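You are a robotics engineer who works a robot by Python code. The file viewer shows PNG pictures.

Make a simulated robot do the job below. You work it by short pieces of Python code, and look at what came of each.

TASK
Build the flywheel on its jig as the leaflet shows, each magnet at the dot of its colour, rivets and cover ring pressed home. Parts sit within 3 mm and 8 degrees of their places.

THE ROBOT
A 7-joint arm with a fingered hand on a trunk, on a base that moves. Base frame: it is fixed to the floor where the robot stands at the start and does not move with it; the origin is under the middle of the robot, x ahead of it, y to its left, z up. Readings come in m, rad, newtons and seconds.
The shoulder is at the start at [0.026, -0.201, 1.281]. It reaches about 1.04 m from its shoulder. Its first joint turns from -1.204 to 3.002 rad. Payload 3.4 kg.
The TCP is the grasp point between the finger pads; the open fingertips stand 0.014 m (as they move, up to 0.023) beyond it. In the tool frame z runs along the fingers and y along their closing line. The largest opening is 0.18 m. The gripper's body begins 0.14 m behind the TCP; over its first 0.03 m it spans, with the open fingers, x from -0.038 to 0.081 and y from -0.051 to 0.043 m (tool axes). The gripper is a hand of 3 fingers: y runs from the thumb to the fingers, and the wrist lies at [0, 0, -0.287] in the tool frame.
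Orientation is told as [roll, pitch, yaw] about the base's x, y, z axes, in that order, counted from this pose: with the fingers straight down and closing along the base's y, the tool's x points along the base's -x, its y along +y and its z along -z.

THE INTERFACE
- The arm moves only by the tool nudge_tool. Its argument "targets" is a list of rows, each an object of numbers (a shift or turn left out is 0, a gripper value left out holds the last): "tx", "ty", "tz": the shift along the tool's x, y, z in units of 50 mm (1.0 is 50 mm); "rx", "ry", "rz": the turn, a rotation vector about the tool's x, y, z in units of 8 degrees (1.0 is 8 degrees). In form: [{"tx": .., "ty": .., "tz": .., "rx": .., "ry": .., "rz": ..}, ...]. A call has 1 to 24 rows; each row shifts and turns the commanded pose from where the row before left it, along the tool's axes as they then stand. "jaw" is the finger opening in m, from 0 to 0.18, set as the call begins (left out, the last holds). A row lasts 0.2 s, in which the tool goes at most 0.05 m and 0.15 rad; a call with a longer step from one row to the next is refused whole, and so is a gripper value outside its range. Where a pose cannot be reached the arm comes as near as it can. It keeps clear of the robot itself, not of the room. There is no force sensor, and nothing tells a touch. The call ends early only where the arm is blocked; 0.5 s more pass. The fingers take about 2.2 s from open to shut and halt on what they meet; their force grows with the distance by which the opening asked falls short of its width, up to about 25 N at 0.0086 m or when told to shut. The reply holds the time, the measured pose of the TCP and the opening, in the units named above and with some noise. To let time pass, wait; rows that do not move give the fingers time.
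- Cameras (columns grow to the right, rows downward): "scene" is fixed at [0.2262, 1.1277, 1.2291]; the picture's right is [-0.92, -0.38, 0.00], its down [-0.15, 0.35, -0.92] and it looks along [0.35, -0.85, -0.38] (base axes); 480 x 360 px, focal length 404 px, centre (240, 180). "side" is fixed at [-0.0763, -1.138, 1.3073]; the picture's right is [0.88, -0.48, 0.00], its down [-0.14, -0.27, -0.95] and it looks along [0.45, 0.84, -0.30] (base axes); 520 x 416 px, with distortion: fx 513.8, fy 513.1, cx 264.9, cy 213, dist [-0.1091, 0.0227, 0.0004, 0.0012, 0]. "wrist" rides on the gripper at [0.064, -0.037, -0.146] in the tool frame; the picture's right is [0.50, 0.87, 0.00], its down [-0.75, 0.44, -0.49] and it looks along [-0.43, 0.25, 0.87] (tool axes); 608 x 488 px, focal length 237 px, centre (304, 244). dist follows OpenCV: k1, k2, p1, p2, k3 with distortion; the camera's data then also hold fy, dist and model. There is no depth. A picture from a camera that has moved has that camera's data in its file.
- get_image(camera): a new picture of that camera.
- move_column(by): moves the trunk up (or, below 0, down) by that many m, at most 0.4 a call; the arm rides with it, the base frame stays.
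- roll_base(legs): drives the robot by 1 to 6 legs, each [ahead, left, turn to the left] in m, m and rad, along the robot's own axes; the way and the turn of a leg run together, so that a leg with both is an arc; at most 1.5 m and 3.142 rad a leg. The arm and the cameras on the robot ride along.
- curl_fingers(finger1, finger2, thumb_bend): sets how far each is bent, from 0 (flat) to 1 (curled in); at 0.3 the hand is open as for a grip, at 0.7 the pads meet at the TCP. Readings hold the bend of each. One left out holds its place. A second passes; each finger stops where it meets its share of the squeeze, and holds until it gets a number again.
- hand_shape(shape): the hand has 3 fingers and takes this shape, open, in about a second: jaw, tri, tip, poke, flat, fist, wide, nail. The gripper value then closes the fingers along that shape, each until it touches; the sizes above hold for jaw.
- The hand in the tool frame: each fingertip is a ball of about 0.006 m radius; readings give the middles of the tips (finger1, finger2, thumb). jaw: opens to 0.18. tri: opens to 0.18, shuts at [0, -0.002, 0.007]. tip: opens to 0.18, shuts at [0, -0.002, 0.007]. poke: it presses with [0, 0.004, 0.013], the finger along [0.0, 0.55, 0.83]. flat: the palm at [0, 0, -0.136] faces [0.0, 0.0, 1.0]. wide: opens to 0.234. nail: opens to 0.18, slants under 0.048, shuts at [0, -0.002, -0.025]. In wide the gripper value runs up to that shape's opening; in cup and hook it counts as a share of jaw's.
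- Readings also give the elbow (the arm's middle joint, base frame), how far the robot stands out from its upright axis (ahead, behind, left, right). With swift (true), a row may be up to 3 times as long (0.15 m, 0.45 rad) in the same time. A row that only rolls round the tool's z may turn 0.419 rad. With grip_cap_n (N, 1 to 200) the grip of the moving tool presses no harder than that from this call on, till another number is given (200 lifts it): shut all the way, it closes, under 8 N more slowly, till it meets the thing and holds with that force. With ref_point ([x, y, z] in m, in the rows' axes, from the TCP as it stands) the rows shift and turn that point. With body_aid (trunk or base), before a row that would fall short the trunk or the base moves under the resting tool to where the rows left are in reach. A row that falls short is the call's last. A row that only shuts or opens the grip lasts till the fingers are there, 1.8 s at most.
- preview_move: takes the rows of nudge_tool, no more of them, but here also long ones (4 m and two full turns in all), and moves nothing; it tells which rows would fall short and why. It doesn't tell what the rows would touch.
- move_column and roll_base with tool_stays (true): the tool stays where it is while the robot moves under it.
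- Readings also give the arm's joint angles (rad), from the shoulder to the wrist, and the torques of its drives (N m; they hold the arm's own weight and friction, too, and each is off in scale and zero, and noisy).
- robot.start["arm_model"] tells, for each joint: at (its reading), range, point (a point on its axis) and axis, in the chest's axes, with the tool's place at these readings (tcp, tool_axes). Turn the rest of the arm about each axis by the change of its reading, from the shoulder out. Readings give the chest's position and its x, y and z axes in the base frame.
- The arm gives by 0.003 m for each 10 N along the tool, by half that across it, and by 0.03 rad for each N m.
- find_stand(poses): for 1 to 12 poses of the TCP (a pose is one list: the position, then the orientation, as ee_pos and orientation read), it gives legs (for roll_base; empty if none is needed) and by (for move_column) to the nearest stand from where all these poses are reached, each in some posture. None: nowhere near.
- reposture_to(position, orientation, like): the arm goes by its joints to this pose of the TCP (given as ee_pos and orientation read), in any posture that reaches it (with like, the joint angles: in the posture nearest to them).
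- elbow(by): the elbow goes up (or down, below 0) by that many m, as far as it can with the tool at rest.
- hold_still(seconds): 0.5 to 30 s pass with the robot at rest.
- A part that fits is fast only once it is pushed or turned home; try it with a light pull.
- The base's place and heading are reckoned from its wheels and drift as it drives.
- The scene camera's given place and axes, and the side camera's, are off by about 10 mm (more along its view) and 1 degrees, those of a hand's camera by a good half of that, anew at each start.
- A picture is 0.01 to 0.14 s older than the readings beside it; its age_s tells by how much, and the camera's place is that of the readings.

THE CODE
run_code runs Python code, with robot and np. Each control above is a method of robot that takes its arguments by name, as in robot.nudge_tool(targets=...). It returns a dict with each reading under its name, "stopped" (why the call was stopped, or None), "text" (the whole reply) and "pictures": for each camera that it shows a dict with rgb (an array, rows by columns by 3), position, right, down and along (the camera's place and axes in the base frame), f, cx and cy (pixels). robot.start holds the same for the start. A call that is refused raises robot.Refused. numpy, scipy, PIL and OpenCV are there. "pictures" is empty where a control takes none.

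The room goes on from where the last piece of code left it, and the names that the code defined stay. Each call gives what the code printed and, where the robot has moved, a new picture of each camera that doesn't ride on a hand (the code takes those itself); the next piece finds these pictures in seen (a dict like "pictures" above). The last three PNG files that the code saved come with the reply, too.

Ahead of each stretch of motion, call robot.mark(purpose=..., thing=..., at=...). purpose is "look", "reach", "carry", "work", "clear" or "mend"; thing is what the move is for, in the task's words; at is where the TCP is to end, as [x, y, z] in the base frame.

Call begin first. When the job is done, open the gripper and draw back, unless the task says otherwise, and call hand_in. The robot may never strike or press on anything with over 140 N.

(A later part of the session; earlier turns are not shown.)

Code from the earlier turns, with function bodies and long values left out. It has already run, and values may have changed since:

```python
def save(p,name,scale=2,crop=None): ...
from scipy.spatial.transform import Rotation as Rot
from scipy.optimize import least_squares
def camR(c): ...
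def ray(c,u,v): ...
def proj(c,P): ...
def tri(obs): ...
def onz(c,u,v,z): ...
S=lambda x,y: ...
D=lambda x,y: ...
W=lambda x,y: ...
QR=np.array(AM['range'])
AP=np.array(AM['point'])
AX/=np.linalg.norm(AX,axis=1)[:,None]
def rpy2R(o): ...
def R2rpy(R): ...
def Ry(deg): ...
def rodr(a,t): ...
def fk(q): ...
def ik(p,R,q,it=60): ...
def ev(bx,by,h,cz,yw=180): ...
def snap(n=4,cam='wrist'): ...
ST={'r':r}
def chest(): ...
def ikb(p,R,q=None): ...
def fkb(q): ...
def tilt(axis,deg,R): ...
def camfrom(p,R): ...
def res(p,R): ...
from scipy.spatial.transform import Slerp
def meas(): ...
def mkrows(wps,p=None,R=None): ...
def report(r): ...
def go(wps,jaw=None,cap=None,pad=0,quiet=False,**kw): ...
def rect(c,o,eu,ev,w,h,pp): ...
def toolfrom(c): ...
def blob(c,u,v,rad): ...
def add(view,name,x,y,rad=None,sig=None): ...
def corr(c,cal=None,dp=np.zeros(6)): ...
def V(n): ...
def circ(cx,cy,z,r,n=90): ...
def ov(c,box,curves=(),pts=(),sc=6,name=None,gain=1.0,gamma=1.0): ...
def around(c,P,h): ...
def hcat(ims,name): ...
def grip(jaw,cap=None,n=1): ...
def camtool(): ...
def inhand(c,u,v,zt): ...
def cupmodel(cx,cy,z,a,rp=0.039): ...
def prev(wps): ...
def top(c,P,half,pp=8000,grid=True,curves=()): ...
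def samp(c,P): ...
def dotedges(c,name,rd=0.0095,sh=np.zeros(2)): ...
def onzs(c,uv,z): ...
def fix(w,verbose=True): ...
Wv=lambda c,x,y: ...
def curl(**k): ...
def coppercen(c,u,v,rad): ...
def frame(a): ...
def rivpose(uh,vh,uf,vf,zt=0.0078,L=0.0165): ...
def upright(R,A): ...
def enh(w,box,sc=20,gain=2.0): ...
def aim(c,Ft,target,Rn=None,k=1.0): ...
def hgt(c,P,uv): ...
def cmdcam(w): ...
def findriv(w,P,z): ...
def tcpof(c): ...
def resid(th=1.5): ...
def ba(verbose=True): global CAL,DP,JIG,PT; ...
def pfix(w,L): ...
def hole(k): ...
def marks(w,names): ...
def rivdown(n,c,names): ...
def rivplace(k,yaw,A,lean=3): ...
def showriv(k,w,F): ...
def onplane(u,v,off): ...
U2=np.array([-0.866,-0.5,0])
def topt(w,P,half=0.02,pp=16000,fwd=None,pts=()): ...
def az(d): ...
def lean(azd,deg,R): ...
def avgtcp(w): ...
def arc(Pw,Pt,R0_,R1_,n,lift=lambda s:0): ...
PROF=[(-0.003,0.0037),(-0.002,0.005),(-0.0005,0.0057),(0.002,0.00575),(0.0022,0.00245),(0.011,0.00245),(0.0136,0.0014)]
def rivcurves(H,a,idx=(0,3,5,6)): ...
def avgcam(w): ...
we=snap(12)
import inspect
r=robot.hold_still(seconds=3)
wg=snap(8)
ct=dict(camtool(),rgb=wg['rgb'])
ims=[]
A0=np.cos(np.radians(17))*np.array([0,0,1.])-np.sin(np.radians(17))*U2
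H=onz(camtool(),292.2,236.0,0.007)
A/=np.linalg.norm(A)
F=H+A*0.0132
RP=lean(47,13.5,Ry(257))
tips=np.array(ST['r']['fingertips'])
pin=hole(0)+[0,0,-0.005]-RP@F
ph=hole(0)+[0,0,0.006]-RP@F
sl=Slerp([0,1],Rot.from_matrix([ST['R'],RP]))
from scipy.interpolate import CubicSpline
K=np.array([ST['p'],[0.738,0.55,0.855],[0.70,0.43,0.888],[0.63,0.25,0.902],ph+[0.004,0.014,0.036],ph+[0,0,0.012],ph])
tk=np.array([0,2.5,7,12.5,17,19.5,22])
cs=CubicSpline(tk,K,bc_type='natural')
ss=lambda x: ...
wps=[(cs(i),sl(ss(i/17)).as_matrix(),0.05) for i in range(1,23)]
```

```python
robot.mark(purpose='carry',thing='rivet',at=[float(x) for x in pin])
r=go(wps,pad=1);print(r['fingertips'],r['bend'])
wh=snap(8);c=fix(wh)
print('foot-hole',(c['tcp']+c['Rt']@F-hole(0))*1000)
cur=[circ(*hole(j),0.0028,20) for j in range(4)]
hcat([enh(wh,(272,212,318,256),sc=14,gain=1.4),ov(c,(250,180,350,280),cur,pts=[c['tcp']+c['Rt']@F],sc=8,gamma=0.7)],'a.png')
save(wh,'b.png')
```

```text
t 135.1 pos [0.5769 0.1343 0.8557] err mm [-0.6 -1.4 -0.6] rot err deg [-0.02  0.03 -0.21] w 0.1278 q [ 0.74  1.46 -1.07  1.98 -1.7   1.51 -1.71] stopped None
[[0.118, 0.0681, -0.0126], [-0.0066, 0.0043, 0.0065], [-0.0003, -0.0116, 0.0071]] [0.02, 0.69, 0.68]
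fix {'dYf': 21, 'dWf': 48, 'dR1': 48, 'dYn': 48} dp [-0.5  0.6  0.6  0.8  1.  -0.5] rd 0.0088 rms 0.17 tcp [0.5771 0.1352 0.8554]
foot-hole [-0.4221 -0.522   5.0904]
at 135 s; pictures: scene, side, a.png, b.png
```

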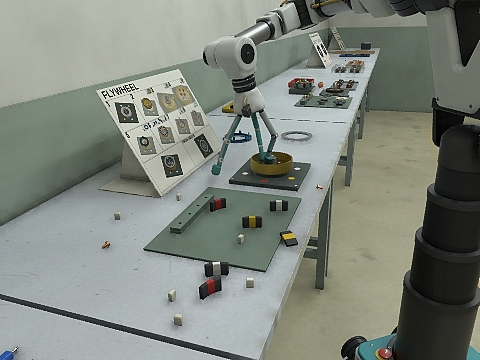

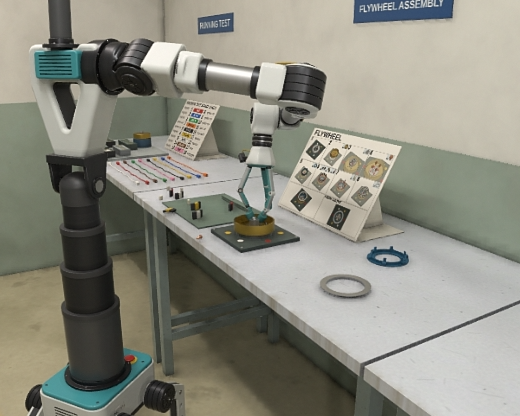

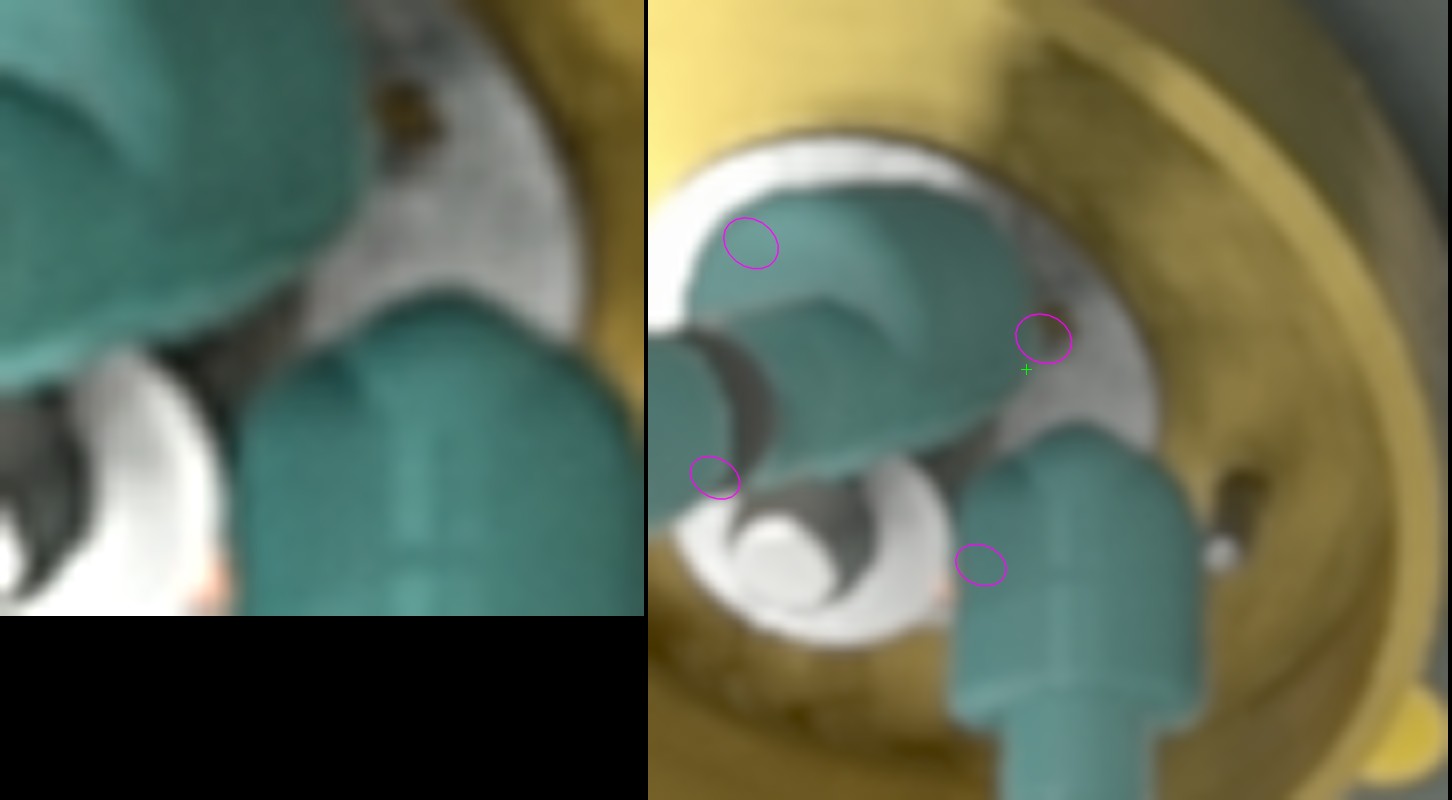

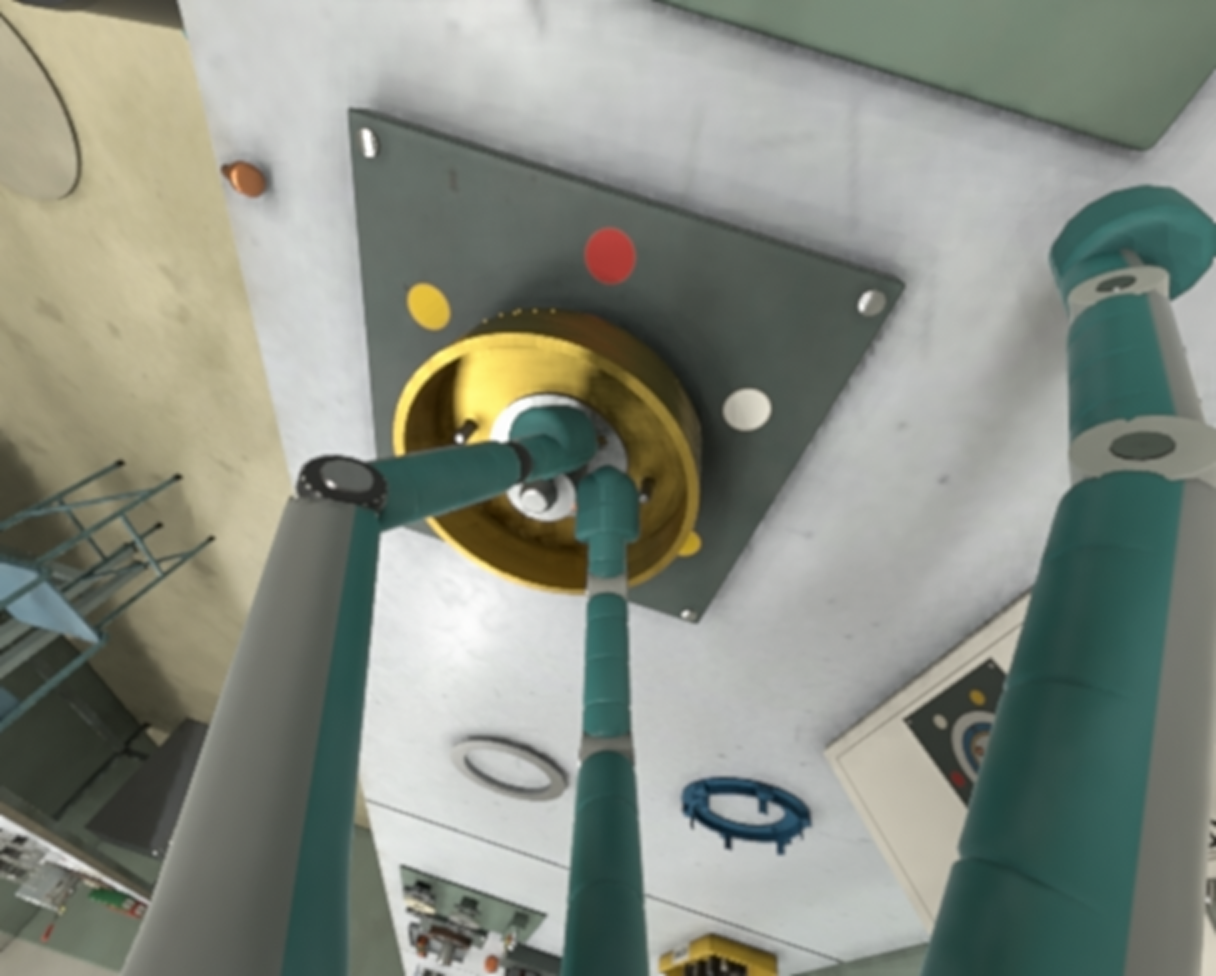

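```python
s=snap(16,'scene');sd=snap(8,'side')
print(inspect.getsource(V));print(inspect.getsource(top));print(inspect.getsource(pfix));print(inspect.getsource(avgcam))
hcat([enh(s,(94,235,118,255),sc=28,gain=1.0),enh(s,(308,177,332,197),sc=28,gain=1.0)],'a.png')
cB=c
hcat([enh(wh,(104,74,142,106),sc=18,gain=1.0)],'b.png')
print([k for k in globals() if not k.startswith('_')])
```

```text
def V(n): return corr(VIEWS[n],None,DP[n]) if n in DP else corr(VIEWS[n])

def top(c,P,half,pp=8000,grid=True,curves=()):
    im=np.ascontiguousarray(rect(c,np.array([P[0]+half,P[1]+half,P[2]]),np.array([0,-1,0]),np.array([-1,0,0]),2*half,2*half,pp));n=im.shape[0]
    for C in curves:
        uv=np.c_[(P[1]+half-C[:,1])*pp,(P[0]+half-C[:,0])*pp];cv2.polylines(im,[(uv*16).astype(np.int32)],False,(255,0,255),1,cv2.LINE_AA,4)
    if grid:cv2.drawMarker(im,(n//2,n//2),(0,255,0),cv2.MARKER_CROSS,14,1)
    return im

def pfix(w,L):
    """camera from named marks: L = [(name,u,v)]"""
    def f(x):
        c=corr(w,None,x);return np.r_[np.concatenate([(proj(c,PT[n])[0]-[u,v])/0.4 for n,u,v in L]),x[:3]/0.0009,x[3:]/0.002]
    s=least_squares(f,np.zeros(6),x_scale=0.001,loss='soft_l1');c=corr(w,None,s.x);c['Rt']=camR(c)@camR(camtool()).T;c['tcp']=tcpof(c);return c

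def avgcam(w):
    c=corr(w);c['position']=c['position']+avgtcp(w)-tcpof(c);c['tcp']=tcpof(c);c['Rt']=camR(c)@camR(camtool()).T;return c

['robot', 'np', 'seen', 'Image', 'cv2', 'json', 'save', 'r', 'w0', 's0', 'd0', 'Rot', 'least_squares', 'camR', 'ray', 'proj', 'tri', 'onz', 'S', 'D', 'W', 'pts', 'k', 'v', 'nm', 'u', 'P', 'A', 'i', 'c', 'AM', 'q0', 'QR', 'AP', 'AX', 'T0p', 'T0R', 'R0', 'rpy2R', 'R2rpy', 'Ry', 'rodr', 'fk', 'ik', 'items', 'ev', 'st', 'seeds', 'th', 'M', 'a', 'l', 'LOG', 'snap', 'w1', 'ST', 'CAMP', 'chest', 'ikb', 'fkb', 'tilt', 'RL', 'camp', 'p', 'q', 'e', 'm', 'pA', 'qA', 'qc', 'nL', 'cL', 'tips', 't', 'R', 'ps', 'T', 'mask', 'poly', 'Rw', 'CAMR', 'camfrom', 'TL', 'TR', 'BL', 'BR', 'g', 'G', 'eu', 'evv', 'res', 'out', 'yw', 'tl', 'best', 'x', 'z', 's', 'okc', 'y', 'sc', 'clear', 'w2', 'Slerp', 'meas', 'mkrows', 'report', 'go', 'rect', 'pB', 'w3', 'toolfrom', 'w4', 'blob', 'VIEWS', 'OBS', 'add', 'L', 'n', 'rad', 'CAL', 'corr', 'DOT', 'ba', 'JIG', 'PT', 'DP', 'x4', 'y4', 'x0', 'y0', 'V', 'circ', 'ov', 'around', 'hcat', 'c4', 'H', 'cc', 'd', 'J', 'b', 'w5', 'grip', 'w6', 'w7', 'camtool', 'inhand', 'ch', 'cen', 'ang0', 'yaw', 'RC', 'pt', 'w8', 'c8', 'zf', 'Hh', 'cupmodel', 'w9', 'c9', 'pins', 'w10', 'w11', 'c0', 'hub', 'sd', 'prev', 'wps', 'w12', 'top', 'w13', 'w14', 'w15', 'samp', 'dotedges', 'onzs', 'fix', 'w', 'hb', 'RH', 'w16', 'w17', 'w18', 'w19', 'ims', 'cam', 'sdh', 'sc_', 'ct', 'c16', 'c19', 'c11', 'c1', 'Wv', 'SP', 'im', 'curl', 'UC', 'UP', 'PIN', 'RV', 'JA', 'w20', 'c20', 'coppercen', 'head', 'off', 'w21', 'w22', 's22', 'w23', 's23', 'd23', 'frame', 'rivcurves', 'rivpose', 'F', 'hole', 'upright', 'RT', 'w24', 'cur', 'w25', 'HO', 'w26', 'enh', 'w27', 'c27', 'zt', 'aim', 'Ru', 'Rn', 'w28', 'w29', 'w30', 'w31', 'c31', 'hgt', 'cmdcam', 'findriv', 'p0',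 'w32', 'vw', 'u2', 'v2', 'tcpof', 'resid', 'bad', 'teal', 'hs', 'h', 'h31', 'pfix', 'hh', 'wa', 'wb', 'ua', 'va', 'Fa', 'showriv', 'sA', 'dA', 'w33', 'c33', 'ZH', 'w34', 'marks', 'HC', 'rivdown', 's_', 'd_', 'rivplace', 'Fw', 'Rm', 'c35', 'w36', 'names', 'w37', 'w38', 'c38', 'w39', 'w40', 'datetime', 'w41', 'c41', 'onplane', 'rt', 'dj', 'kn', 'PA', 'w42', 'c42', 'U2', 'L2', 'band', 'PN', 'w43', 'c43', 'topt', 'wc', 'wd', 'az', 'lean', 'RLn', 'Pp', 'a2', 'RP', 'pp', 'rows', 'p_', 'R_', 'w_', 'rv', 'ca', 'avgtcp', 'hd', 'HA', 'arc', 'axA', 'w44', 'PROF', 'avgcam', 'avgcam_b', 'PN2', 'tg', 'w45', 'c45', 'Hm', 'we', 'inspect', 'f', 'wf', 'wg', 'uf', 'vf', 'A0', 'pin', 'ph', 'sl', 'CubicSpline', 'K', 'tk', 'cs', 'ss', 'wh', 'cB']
at 135 s; pictures: a.png, b.png
```

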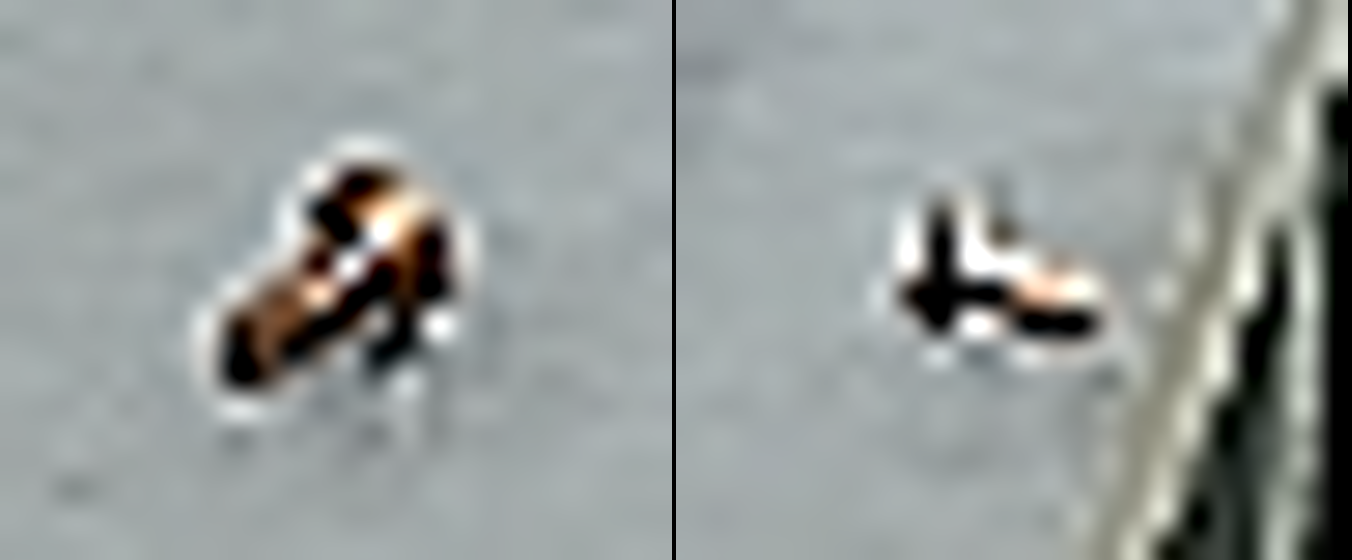

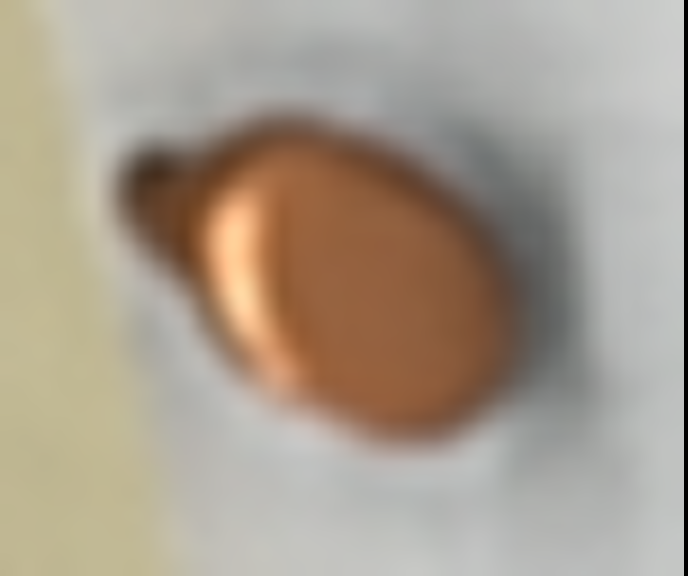

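```python
print({k:np.round(v,4) for k,v in PT.items()})
for nm in ['sc_','S','sA','s_']:
    o=globals()[nm]
    if isinstance(o,dict):print(nm,o['position'],o['along'],o['f'])
print(s['position'],s['along'])
save(ov(s,(130,150,340,335),pts=list(PT.values()),sc=6),'a.png') if False else hcat([ov(s,(130,150,340,335),pts=list(PT.values()),sc=6)],'a.png')
```

```text
{'c_c': array([ 0.5671, -0.0996,  0.7995]), 'cp1': array([ 0.5792, -0.1367,  0.8021]), 'cp2': array([ 0.5543, -0.0607,  0.8003]), 'cr1': array([ 0.5572, -0.1189,  0.8023]), 'cr2': array([ 0.5862, -0.1093,  0.8022]), 'cr3': array([ 0.5765, -0.0807,  0.8034]), 'cr4': array([ 0.5477, -0.0899,  0.8026]), 'h1': array([0.6469, 0.349 , 0.8202]), 'h2': array([0.6451, 0.3938, 0.8204]), 'h3': array([0.6434, 0.4384, 0.8206]), 'h4': array([0.6416, 0.4831, 0.8208]), 'lBL': array([0.7706, 0.3514, 0.8091]), 'matFL': array([0.6719, 0.5747, 0.8058]), 'matFR': array([0.6847, 0.2599, 0.8018]), 'matNL': array([0.4255, 0.5649, 0.8066]), 'matNR': array([0.4361, 0.2506, 0.8007]), 'post': array([0.5559, 0.1129, 0.8593]), 'rv1': array([0.5543, 0.3276, 0.8201]), 'rv2': array([0.5538, 0.4657, 0.8201]), 'rv3': array([0.4681, 0.4842, 0.8204]), 'rv4': array([0.7066, 0.4914, 0.8139]), 'sFL': array([0.6387, 0.2031, 0.8136]), 'sFR': array([0.6454, 0.0291, 0.8132]), 'sNR': array([0.4718, 0.0229, 0.812 ]), 'dR0': array([0.5592, 0.037 , 0.8124]), 'dYf': array([0.6236, 0.0776, 0.8124]), 'dWf': array([0.6206, 0.1536, 0.8124]), 'dR1': array([0.5533, 0.189 , 0.8124]), 'dYn': array([0.489 , 0.1485, 0.8124]), 'dWn': array([0.4919, 0.0725, 0.8124])}
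sc_ [0.2262 1.1277 1.2291] [ 0.3528 -0.8534 -0.3838] 403.6
sA [0.2262 1.1277 1.2291] [ 0.3528 -0.8534 -0.3838] 403.6
s_ [0.2262 1.1277 1.2291] [ 0.3528 -0.8534 -0.3838] 403.6
[0.2262 1.1277 1.2291] [ 0.3528 -0.8534 -0.3838]
at 135 s; pictures: a.png
```

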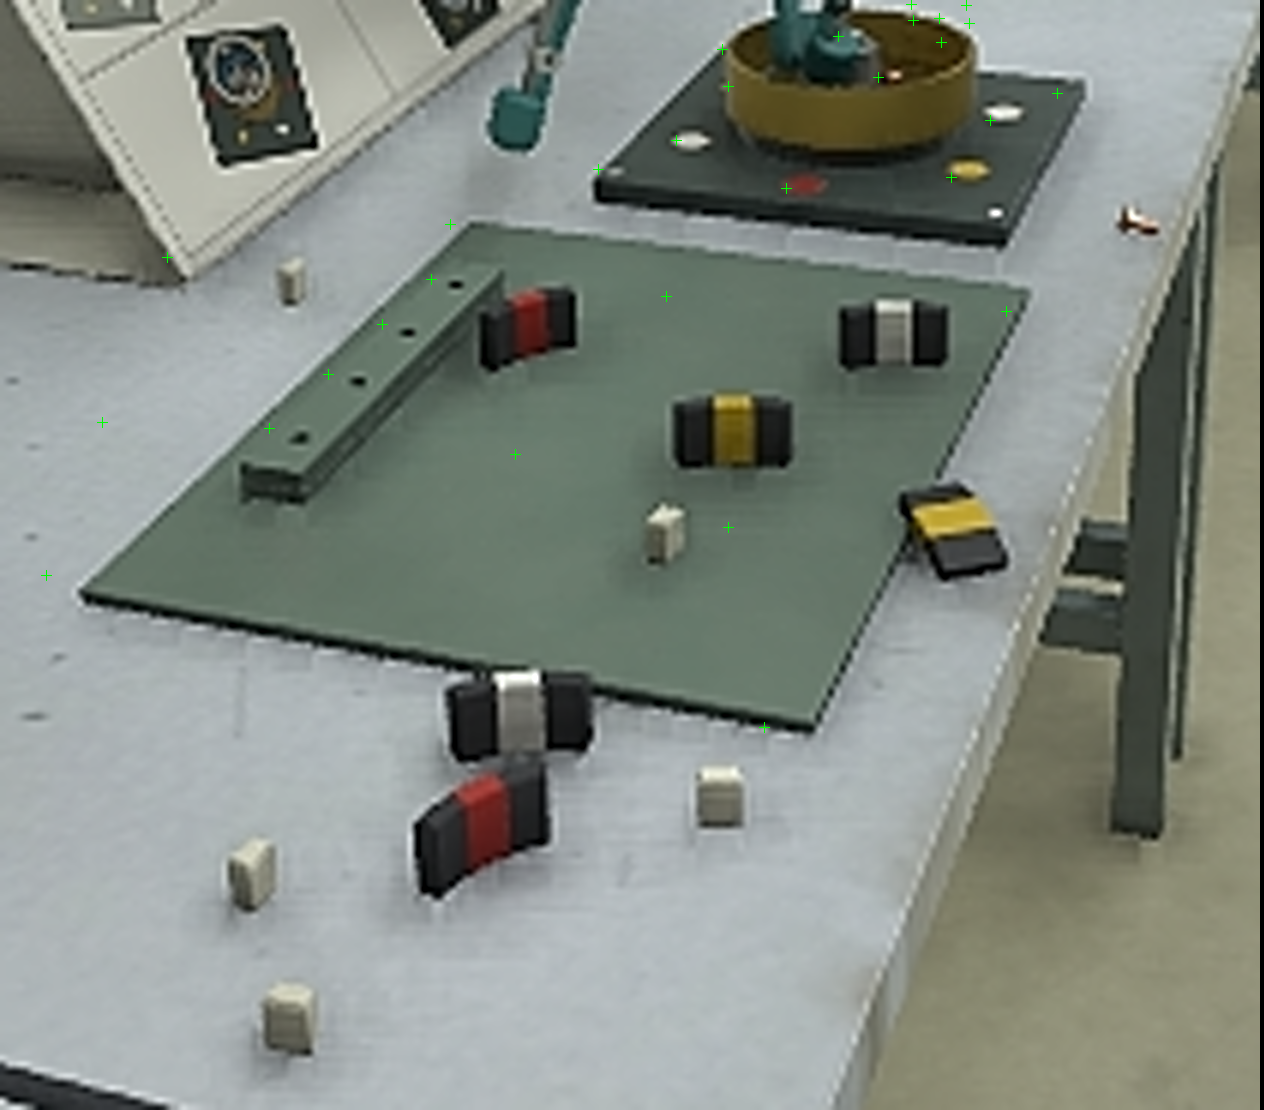

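```python
SM=[('dWf',691,141),('dR1',805,184),('dYn',968,170),('dWn',1003,113),('h1',456,285),('h2',408,332),('h3',358,381),('h4',300,438),('matFL',80,593),('matNL',816,722),('sFL',617,172)]
def scor(c,x):
    Rc=Rot.from_rotvec(x[3:6]).as_matrix()@camR(c);return dict(c,position=c['position']+x[:3],right=Rc[:,0],down=Rc[:,1],along=Rc[:,2])
def f(x):
    c=scor(s,x);return np.r_[np.concatenate([(proj(c,PT[n])[0]-[130+u/6,150+v/6])/0.35 for n,u,v in SM]),x[:3]/0.02,x[3:]/0.03]
so=least_squares(f,np.zeros(6),x_scale=0.01,loss='soft_l1');SX=so.x;print(SX,(so.fun*0.35).round(2))
SC=scor(s,SX)
hA=onz(SC,94+370/28,235+245/28,0.8055);fA=onz(SC,94+240/28,235+360/28,0.8018)
print('A',hA,fA,np.linalg.norm(hA-fA),np.degrees(np.arctan2(*(hA-fA)[[1,0]])))
hB=onz(SC,308+(945-676)/28,177+270/28,0.8055);fB=onz(SC,308+(1095-676)/28,177+305/28,0.8018)
print('B',hB,fB,np.linalg.norm(hB-fB),np.degrees(np.arctan2(*(hB-fB)[[1,0]])))
def lyaxis(azh,el=17): return -az(azh)*np.cos(np.radians(el))+np.array([0,0,-np.sin(np.radians(el))])
hB2=onz(cB,104+350/18,74+272/18,0.8057);print(hB2)
hcat([ov(cB,(104,74,142,106),rivcurves(hB2,lyaxis(a)),sc=14) for a in (-10,0,10)],'a.png')
hcat([ov(SC,(94,235,118,255),rivcurves(hA,lyaxis(a)),sc=20) for a in (225,240,255)],'b.png')
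```

```text
[ 0.0147  0.0041 -0.0066  0.0039 -0.0237 -0.0171] [ 0.   -0.05 -0.07  0.27  0.29 -0.01  0.28 -0.14 -0.2   0.02 -0.05 -0.03 -0.29  0.25  0.07 -0.04  0.43 -0.2  -0.03  0.03 -0.42 -0.02  0.26  0.07 -0.11  0.05
 -0.28 -0.2 ]
A [0.7525 0.5831 0.8055] [0.7557 0.5941 0.8018] 0.012072260900998937 -105.97142834459117
B [0.415  0.1667 0.8055] [0.4018 0.1619 0.8018] 0.014483946338238707 19.970984556245035
[0.4117 0.1695 0.8057]
at 135 s; pictures: a.png, b.png
```

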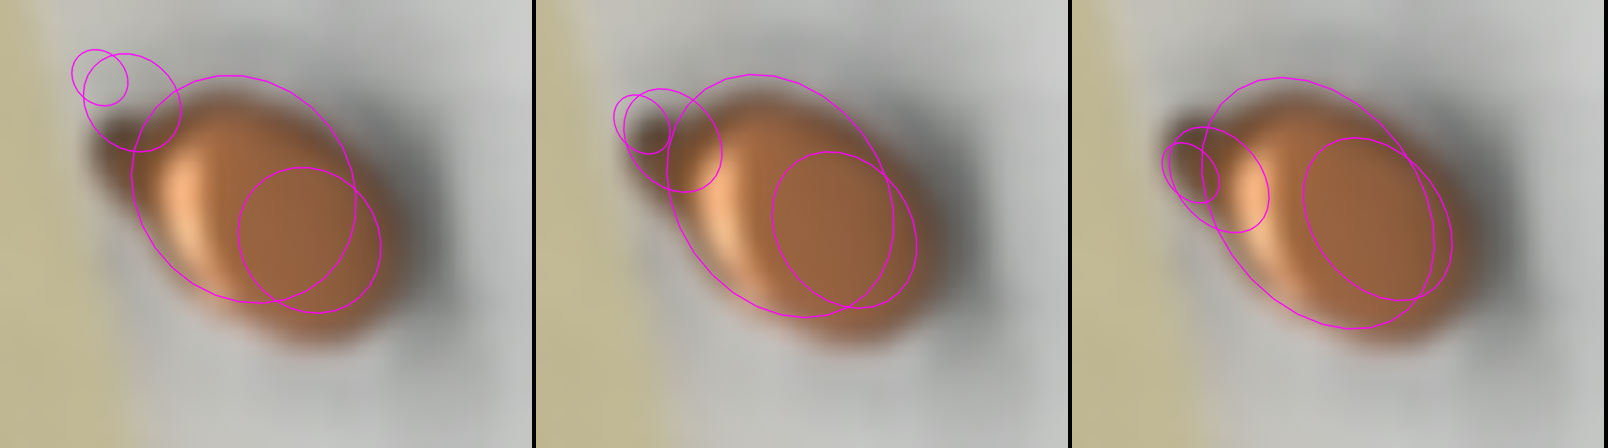

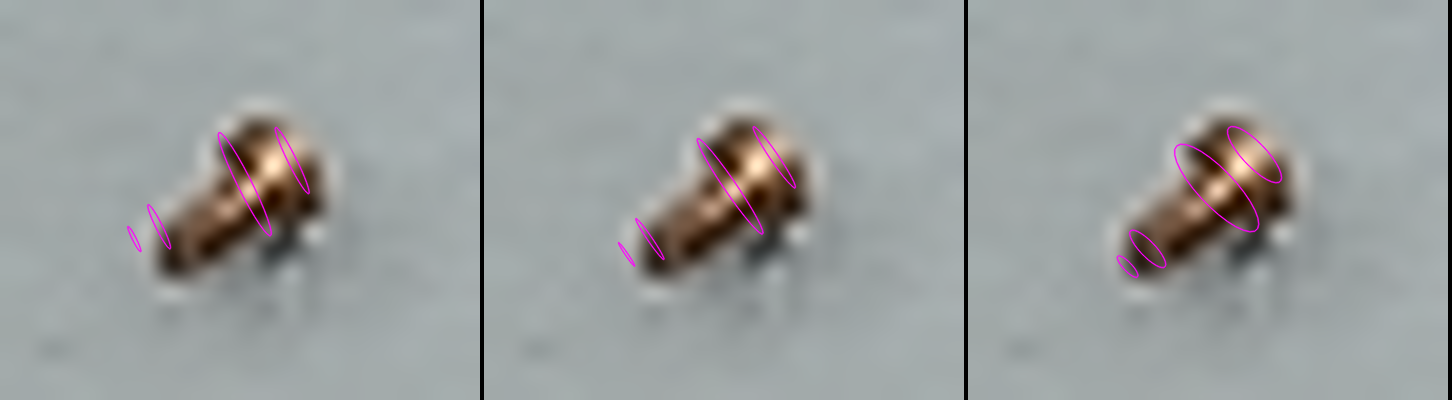

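```python
def longrows(L):
    p=ST['p'].copy();R=ST['R'].copy();rows=[]
    for p1,R1 in L:
        p1=np.array(p1,float);t=R.T@(p1-p)/0.05;w_=Rot.from_matrix(R.T@R1).as_rotvec()/np.radians(8)
        rows.append(dict(tx=float(t[0]),ty=float(t[1]),tz=float(t[2]),rx=float(w_[0]),ry=float(w_[1]),rz=float(w_[2])));p,R=p1,R1
    return rows
def lprev(L): return robot.preview_move(targets=longrows(L))['text'].split('fingertips')[0]
pre=[(ST['p']+[0,0,0.05],ST['R']),([0.412,0.17,0.87],Ry(217)),([0.412,0.17,0.814],Ry(217)),([0.412,0.17,0.87],Ry(217))]
for D_,a2 in [((0.55,-0.07),275),((0.62,-0.08),260),((0.56,-0.07),290)]:
    y1=a2-180+30;Rs=lean(a2,56,Ry(a2+30))
    L=pre+[([*D_,0.86],Ry(y1)),([*D_,0.814],Ry(y1)),([*D_,0.85],Ry(y1-90)),([*D_,0.85],Ry(y1-178)),([*D_,0.816],Rs),([*D_,0.86],Rs)]
    print(D_,a2,lprev(L+[([0.54,0.128,0.89],lean(137,14,Ry(-13))),([0.535,0.133,0.845],lean(137,14,Ry(-13)))]))
    print(D_,a2,lprev(L+[([0.57,0.128,0.89],lean(227,14,Ry(77))),([0.566,0.123,0.845],lean(227,14,Ry(77)))]))
```

```text
(0.55, -0.07) 275 would fall short: row 2, 3, 4, 5, 11, 12 (row 2: joint 4 at its end (1 is at the shoulder); short by 0.018 m and 0.07 rad; another posture of the arm reaches the last pose; with body_aid the robot looks for a place from which the rows are in reach)

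(0.55, -0.07) 275 would fall short: row 2, 3, 4, 5 (row 2: joint 4 at its end (1 is at the shoulder); short by 0.018 m and 0.07 rad; another posture of the arm reaches the last pose; with body_aid the robot looks for a place from which the rows are in reach)

(0.62, -0.08) 260 would fall short: row 2, 3, 4, 5, 11, 12 (row 2: joint 4 at its end (1 is at the shoulder); short by 0.018 m and 0.07 rad; another posture of the arm reaches the last pose; with body_aid the robot looks for a place from which the rows are in reach)

(0.62, -0.08) 260 would fall short: row 2, 3, 4, 5 (row 2: joint 4 at its end (1 is at the shoulder); short by 0.018 m and 0.07 rad; another posture of the arm reaches the last pose; with body_aid the robot looks for a place from which the rows are in reach)

(0.56, -0.07) 290 would fall short: row 2, 3, 4, 5, 11, 12 (row 2: joint 4 at its end (1 is at the shoulder); short by 0.018 m and 0.07 rad; another posture of the arm reaches the last pose; with body_aid the robot looks for a place from which the rows are in reach)

(0.56, -0.07) 290 would fall short: row 2, 3, 4, 5 (row 2: joint 4 at its end (1 is at the shoulder); short by 0.018 m and 0.07 rad; another posture of the arm reaches the last pose; with body_aid the robot looks for a place from which the rows are in reach)
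at 135 s; pictures: scene, side
```

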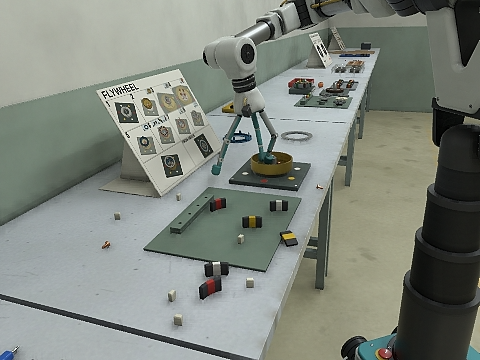

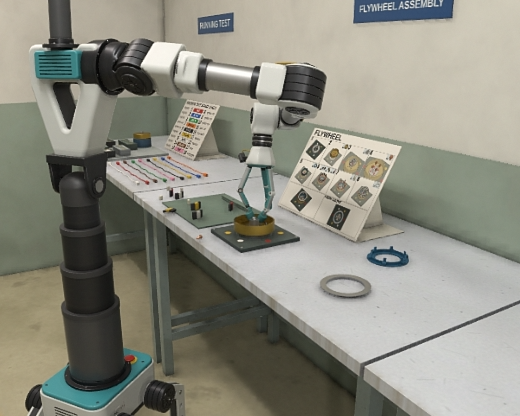

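```python
print(QR)
print(AP,AX)
for z in (0.87,0.85,0.83,0.814):
    print(z,lprev([(ST['p']+[0,0,0.04],ST['R']),([0.44,0.17,0.88],Ry(217)),([0.412,0.17,z],Ry(217))]))
```

```text
[[-1.1519  2.9671]
 [-0.4014  2.5656]
 [-2.5656  2.5656]
 [ 0.0349  2.5133]
 [-2.8623  2.8623]
 [-2.0071  2.0071]
 [-3.002   3.002 ]]
[[ 0.0177 -0.1192  0.0012]
 [ 0.0177 -0.1941  0.0016]
 [ 0.0314 -0.2987  0.0484]
 [ 0.095  -0.5377  0.1599]
 [ 0.2036 -0.4913  0.1551]
 [ 0.3519 -0.293   0.1173]
 [ 0.3531 -0.2935  0.0624]] [[-0.0001 -1.      0.0054]
 [-0.9587  0.0016  0.2843]
 [ 0.1188 -0.9062  0.4058]
 [-0.1267  0.3915  0.9114]
 [ 0.7825  0.6041 -0.1507]
 [-0.6135  0.7895 -0.0207]
 [ 0.0217 -0.0093 -0.9997]]
0.87 would fall short: row 3 (row 3: joint 4 at its end (1 is at the shoulder); short by 0.029 m and 0.0 rad; the last pose is in reach with the trunk moved by 0.05 m; with body_aid the robot looks for a place from which the rows are in reach)

0.85 would fall short: row 3 (row 3: joint 4 at its end (1 is at the shoulder); short by 0.032 m and 0.0 rad; the last pose is in reach with the trunk moved by 0.05 m; with body_aid the robot looks for a place from which the rows are in reach)

0.83 every row is in reach

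0.814 every row is in reach
at 135 s; pictures: scene, side
```

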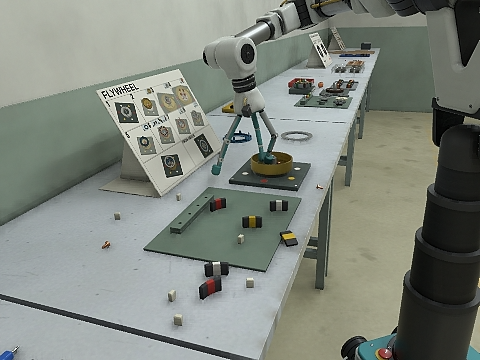

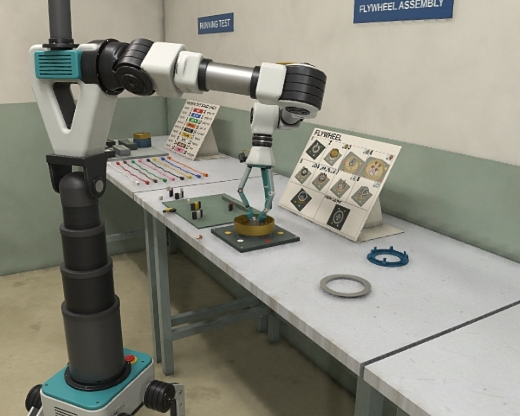

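```python
robot.mark(purpose='mend',thing='rivet',at=[0.4105,0.1693,0.8145])
r=robot.move_column(by=0.06);ST['r']=r;ST['p']=ST['p']+[0,0,0.06];report(r);print(r['chest position'],r['stopped'])
wps=[([0.47,0.16,0.895],lean(47,4,Ry(228)),0.04),([0.425,0.168,0.865],Ry(218),0.03),([0.4105,0.1693,0.838],Ry(217),0.016)]
print(prev(wps))
```

```text
t 136.5 pos [0.577  0.1352 0.9149] err mm [-0.5 -0.5 -1.4] rot err deg [-0.02  0.03 -0.21] w 0.1278 q [ 0.54  1.44 -0.86  1.96 -1.72  1.55 -1.72] stopped None
[0.1042, 0.2459, 1.3399] None
every row is in reach
fingertips at the last pose, as now bent (base frame): [[0.545, 0.185, 0.851], [0.408, 0.16, 0.831], [0.403, 0.177, 0.831]]
at 136 s; pictures: scene, side
```

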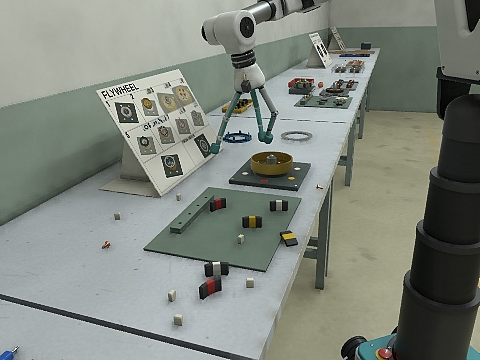

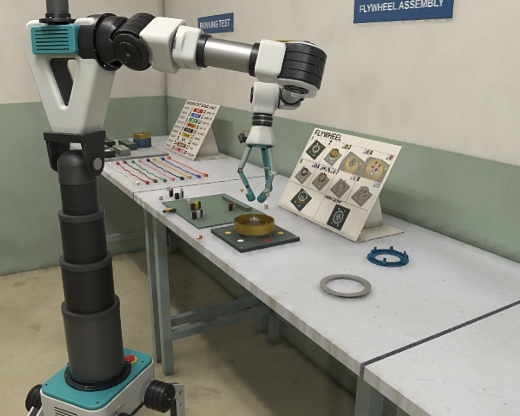

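```python
wps=[([0.47,0.16,0.895],lean(47,4,Ry(228)),0.03),([0.425,0.168,0.868],Ry(218),0.02),([0.4105,0.1693,0.838],Ry(217),0.011)]
r=go(wps,jaw=0.032,cap=10,pad=1);print(r['fingertips'],r['bend'])
w=snap(8);w50=w;c=fix(w);c50=c
save(w,'b.png')
hcat([top(c,hB2,0.025,pp=14000,curves=rivcurves(hB2,lyaxis(7))),ov(c,around(c,hB2,30),rivcurves(hB2,lyaxis(7)),sc=12)],'a.png')
```

```text
t 139.1 pos [0.4097 0.1684 0.8394] err mm [-0.8 -0.9  1.4] rot err deg [0.24 0.25 0.28] w 0.0323 q [ 0.29  1.37 -1.    2.42 -2.25  1.28 -0.45] stopped None
[[0.0202, 0.0119, 0.0076], [-0.019, 0.0109, 0.0068], [-0.0006, -0.0221, 0.0069]] [0.62, 0.63, 0.63]
fix {'dR1': 48, 'dYn': 31, 'dWn': 19} dp [-0.5  0.3  0.4  2.6 -1.  -0.6] rd 0.0088 rms 0.20 tcp [0.4097 0.1693 0.8379]
at 139 s; pictures: scene, side, b.png, a.png
```

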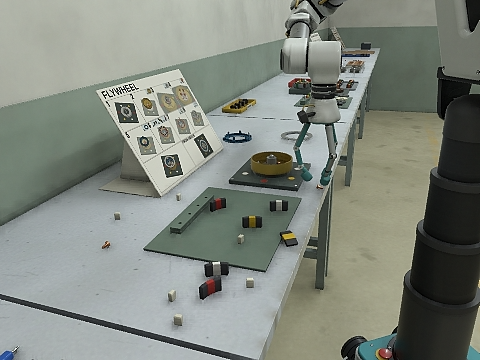

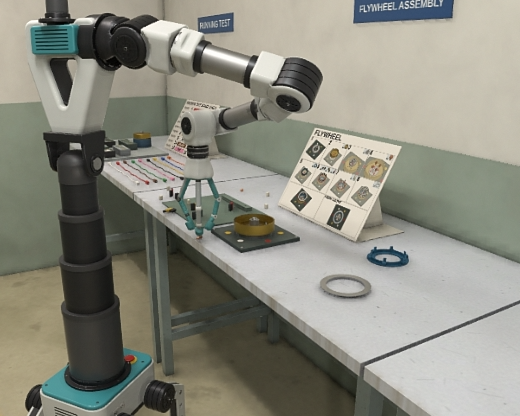

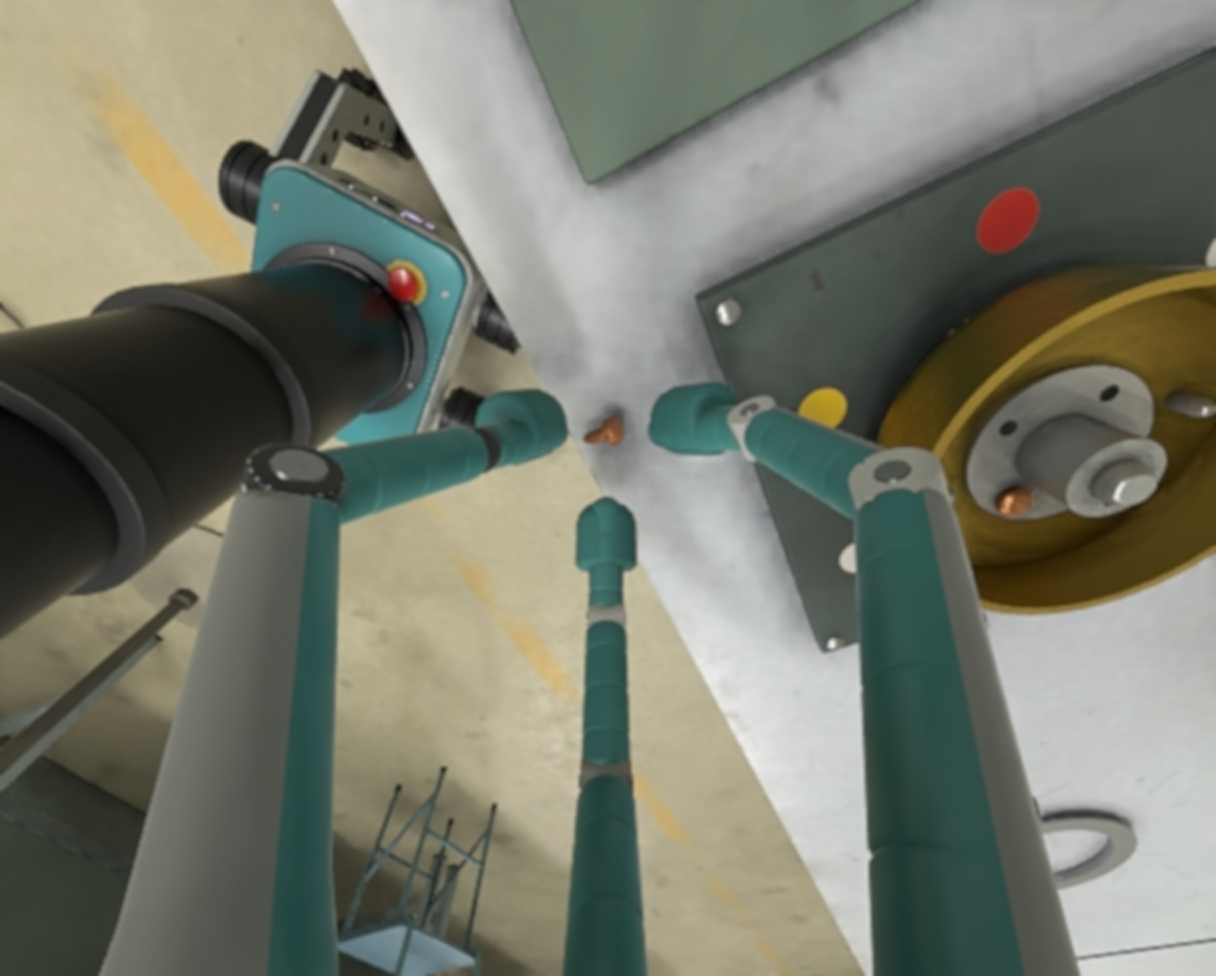

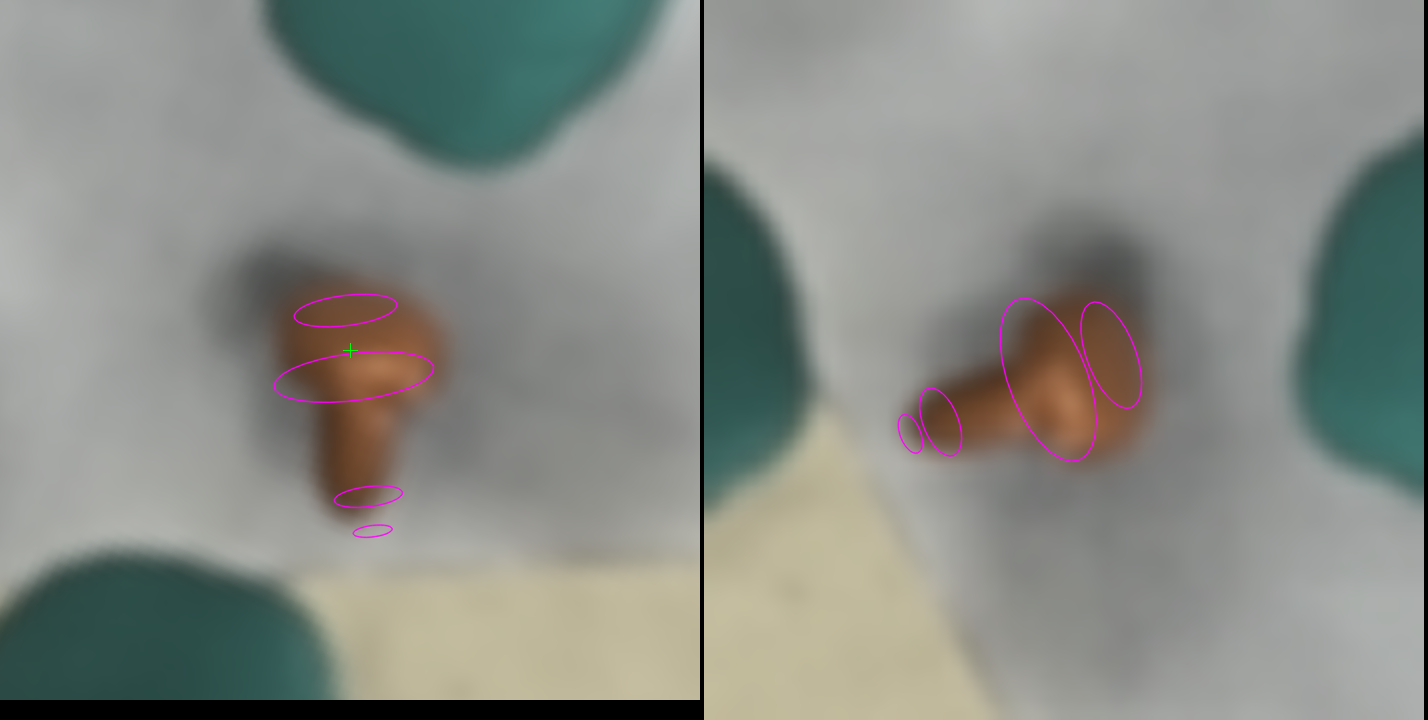

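```python
hB=np.array([0.4122,0.1689,0.8057])
tg=np.array([0.4113,0.1688,0.8152])-(c['tcp']-ST['p'])
print(tg)
r=go([(tg+[0,0,0.005],Ry(214.5),0.009),(tg,Ry(214),0.005)],pad=1)
w=snap(6);w51=w;c=fix(w)
r=grip(0.0,cap=5)
w=snap(8);w52=w;c2=fix(w)
hcat([enh(w51,(270,200,340,270),sc=10,gain=1.4),enh(w52,(270,200,340,270),sc=10,gain=1.4)],'a.png')
```

```text
[0.4121 0.1688 0.8153]
t 140.2 pos [0.4121 0.1684 0.8147] err mm [ 0.  -0.4 -0.6] rot err deg [ 0.   -0.    0.07] w 0.0321 q [ 0.26  1.34 -1.02  2.37 -2.3   1.26 -0.4 ] stopped None
fix {'dR1': 48, 'dYn': 28} dp [ 0.5  0.8  0.7  1.  -1.7 -0.5] rd 0.0088 rms 0.20 tcp [0.4124 0.1685 0.8145]
t 141.9 pos [0.4122 0.1687 0.8147] err mm [ 0.1 -0.1 -0.6] rot err deg [0.09 0.06 0.07] w 0.0056 q [ 0.26  1.34 -1.02  2.37 -2.3   1.26 -0.41] stopped None
tips [[0.0063, 0.004, 0.0069], [-0.0089, 0.0047, 0.0068], [-0.0002, -0.0084, 0.0067]] [0.69, 0.68, 0.69]
fix {'dR1': 48, 'dYn': 48} dp [ 0.5  0.8  0.6  1.2 -1.8 -0.5] rd 0.0088 rms 0.18 tcp [0.4126 0.1688 0.8144]
at 142 s; pictures: scene, side, a.png
```

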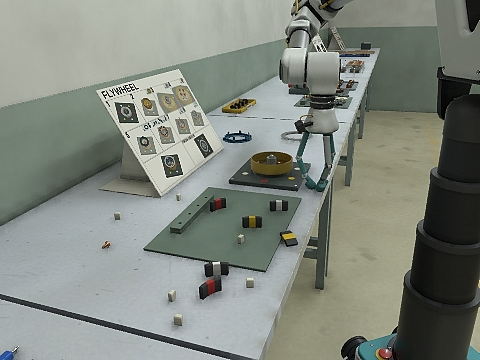

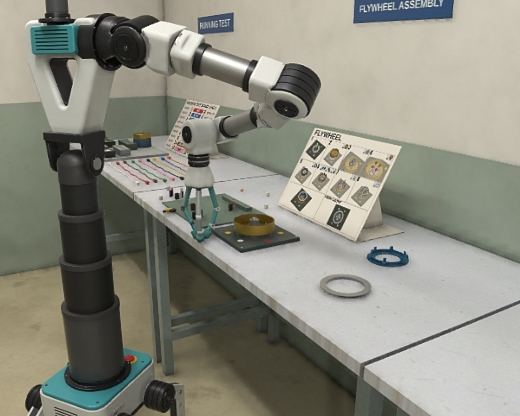

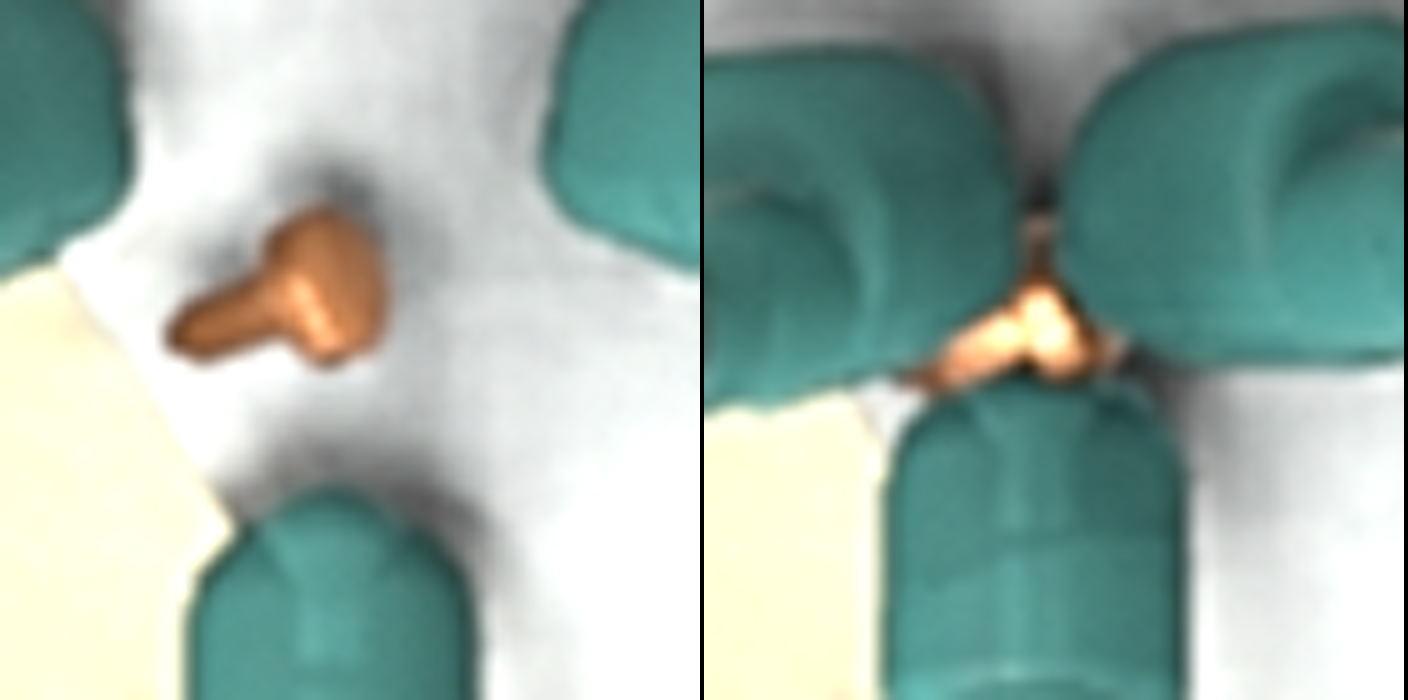

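```python
robot.mark(purpose='mend',thing='rivet',at=[0.56,-0.07,0.8147])
p0=ST['p'].copy()
r=go([(p0+[0.006,-0.001,0.001],None,0.004),(p0+[0.014,-0.006,0.003],None,0.006),(p0+[0.022,-0.02,0.006],Ry(210),0.009)],pad=0);print(r['fingertips'],r['bend'])
w=snap(6);w53=w
hcat([enh(w52,(270,200,340,270),sc=10,gain=1.4),enh(w53,(270,200,340,270),sc=10,gain=1.4)],'a.png')
wps=[([0.437,0.10,0.822],Ry(200),0.02),([0.441,0.02,0.822],Ry(180),0.028),([0.465,-0.025,0.822],Ry(166),0.028),([0.53,-0.06,0.821],Ry(146),0.025),([0.56,-0.07,0.818],Ry(140),0.012),([0.56,-0.07,0.8155],Ry(140),0.004)]
print(prev(wps))
```

```text
t 143.5 pos [0.433  0.1493 0.8205] err mm [-1.1  0.5 -0.8] rot err deg [ 0.18  0.04 -0.  ] w 0.0059 q [ 0.26  1.44 -1.01  2.35 -2.24  1.17 -0.4 ] stopped None
[[0.0063, 0.004, 0.0069], [-0.0089, 0.0047, 0.0068], [-0.0002, -0.0084, 0.0067]] [0.69, 0.69, 0.69]
every row is in reach
fingertips at the last pose, as now bent (base frame): [[0.562, -0.079, 0.808], [0.549, -0.069, 0.808], [0.565, -0.065, 0.808]]
at 144 s; pictures: scene, side, a.png
```

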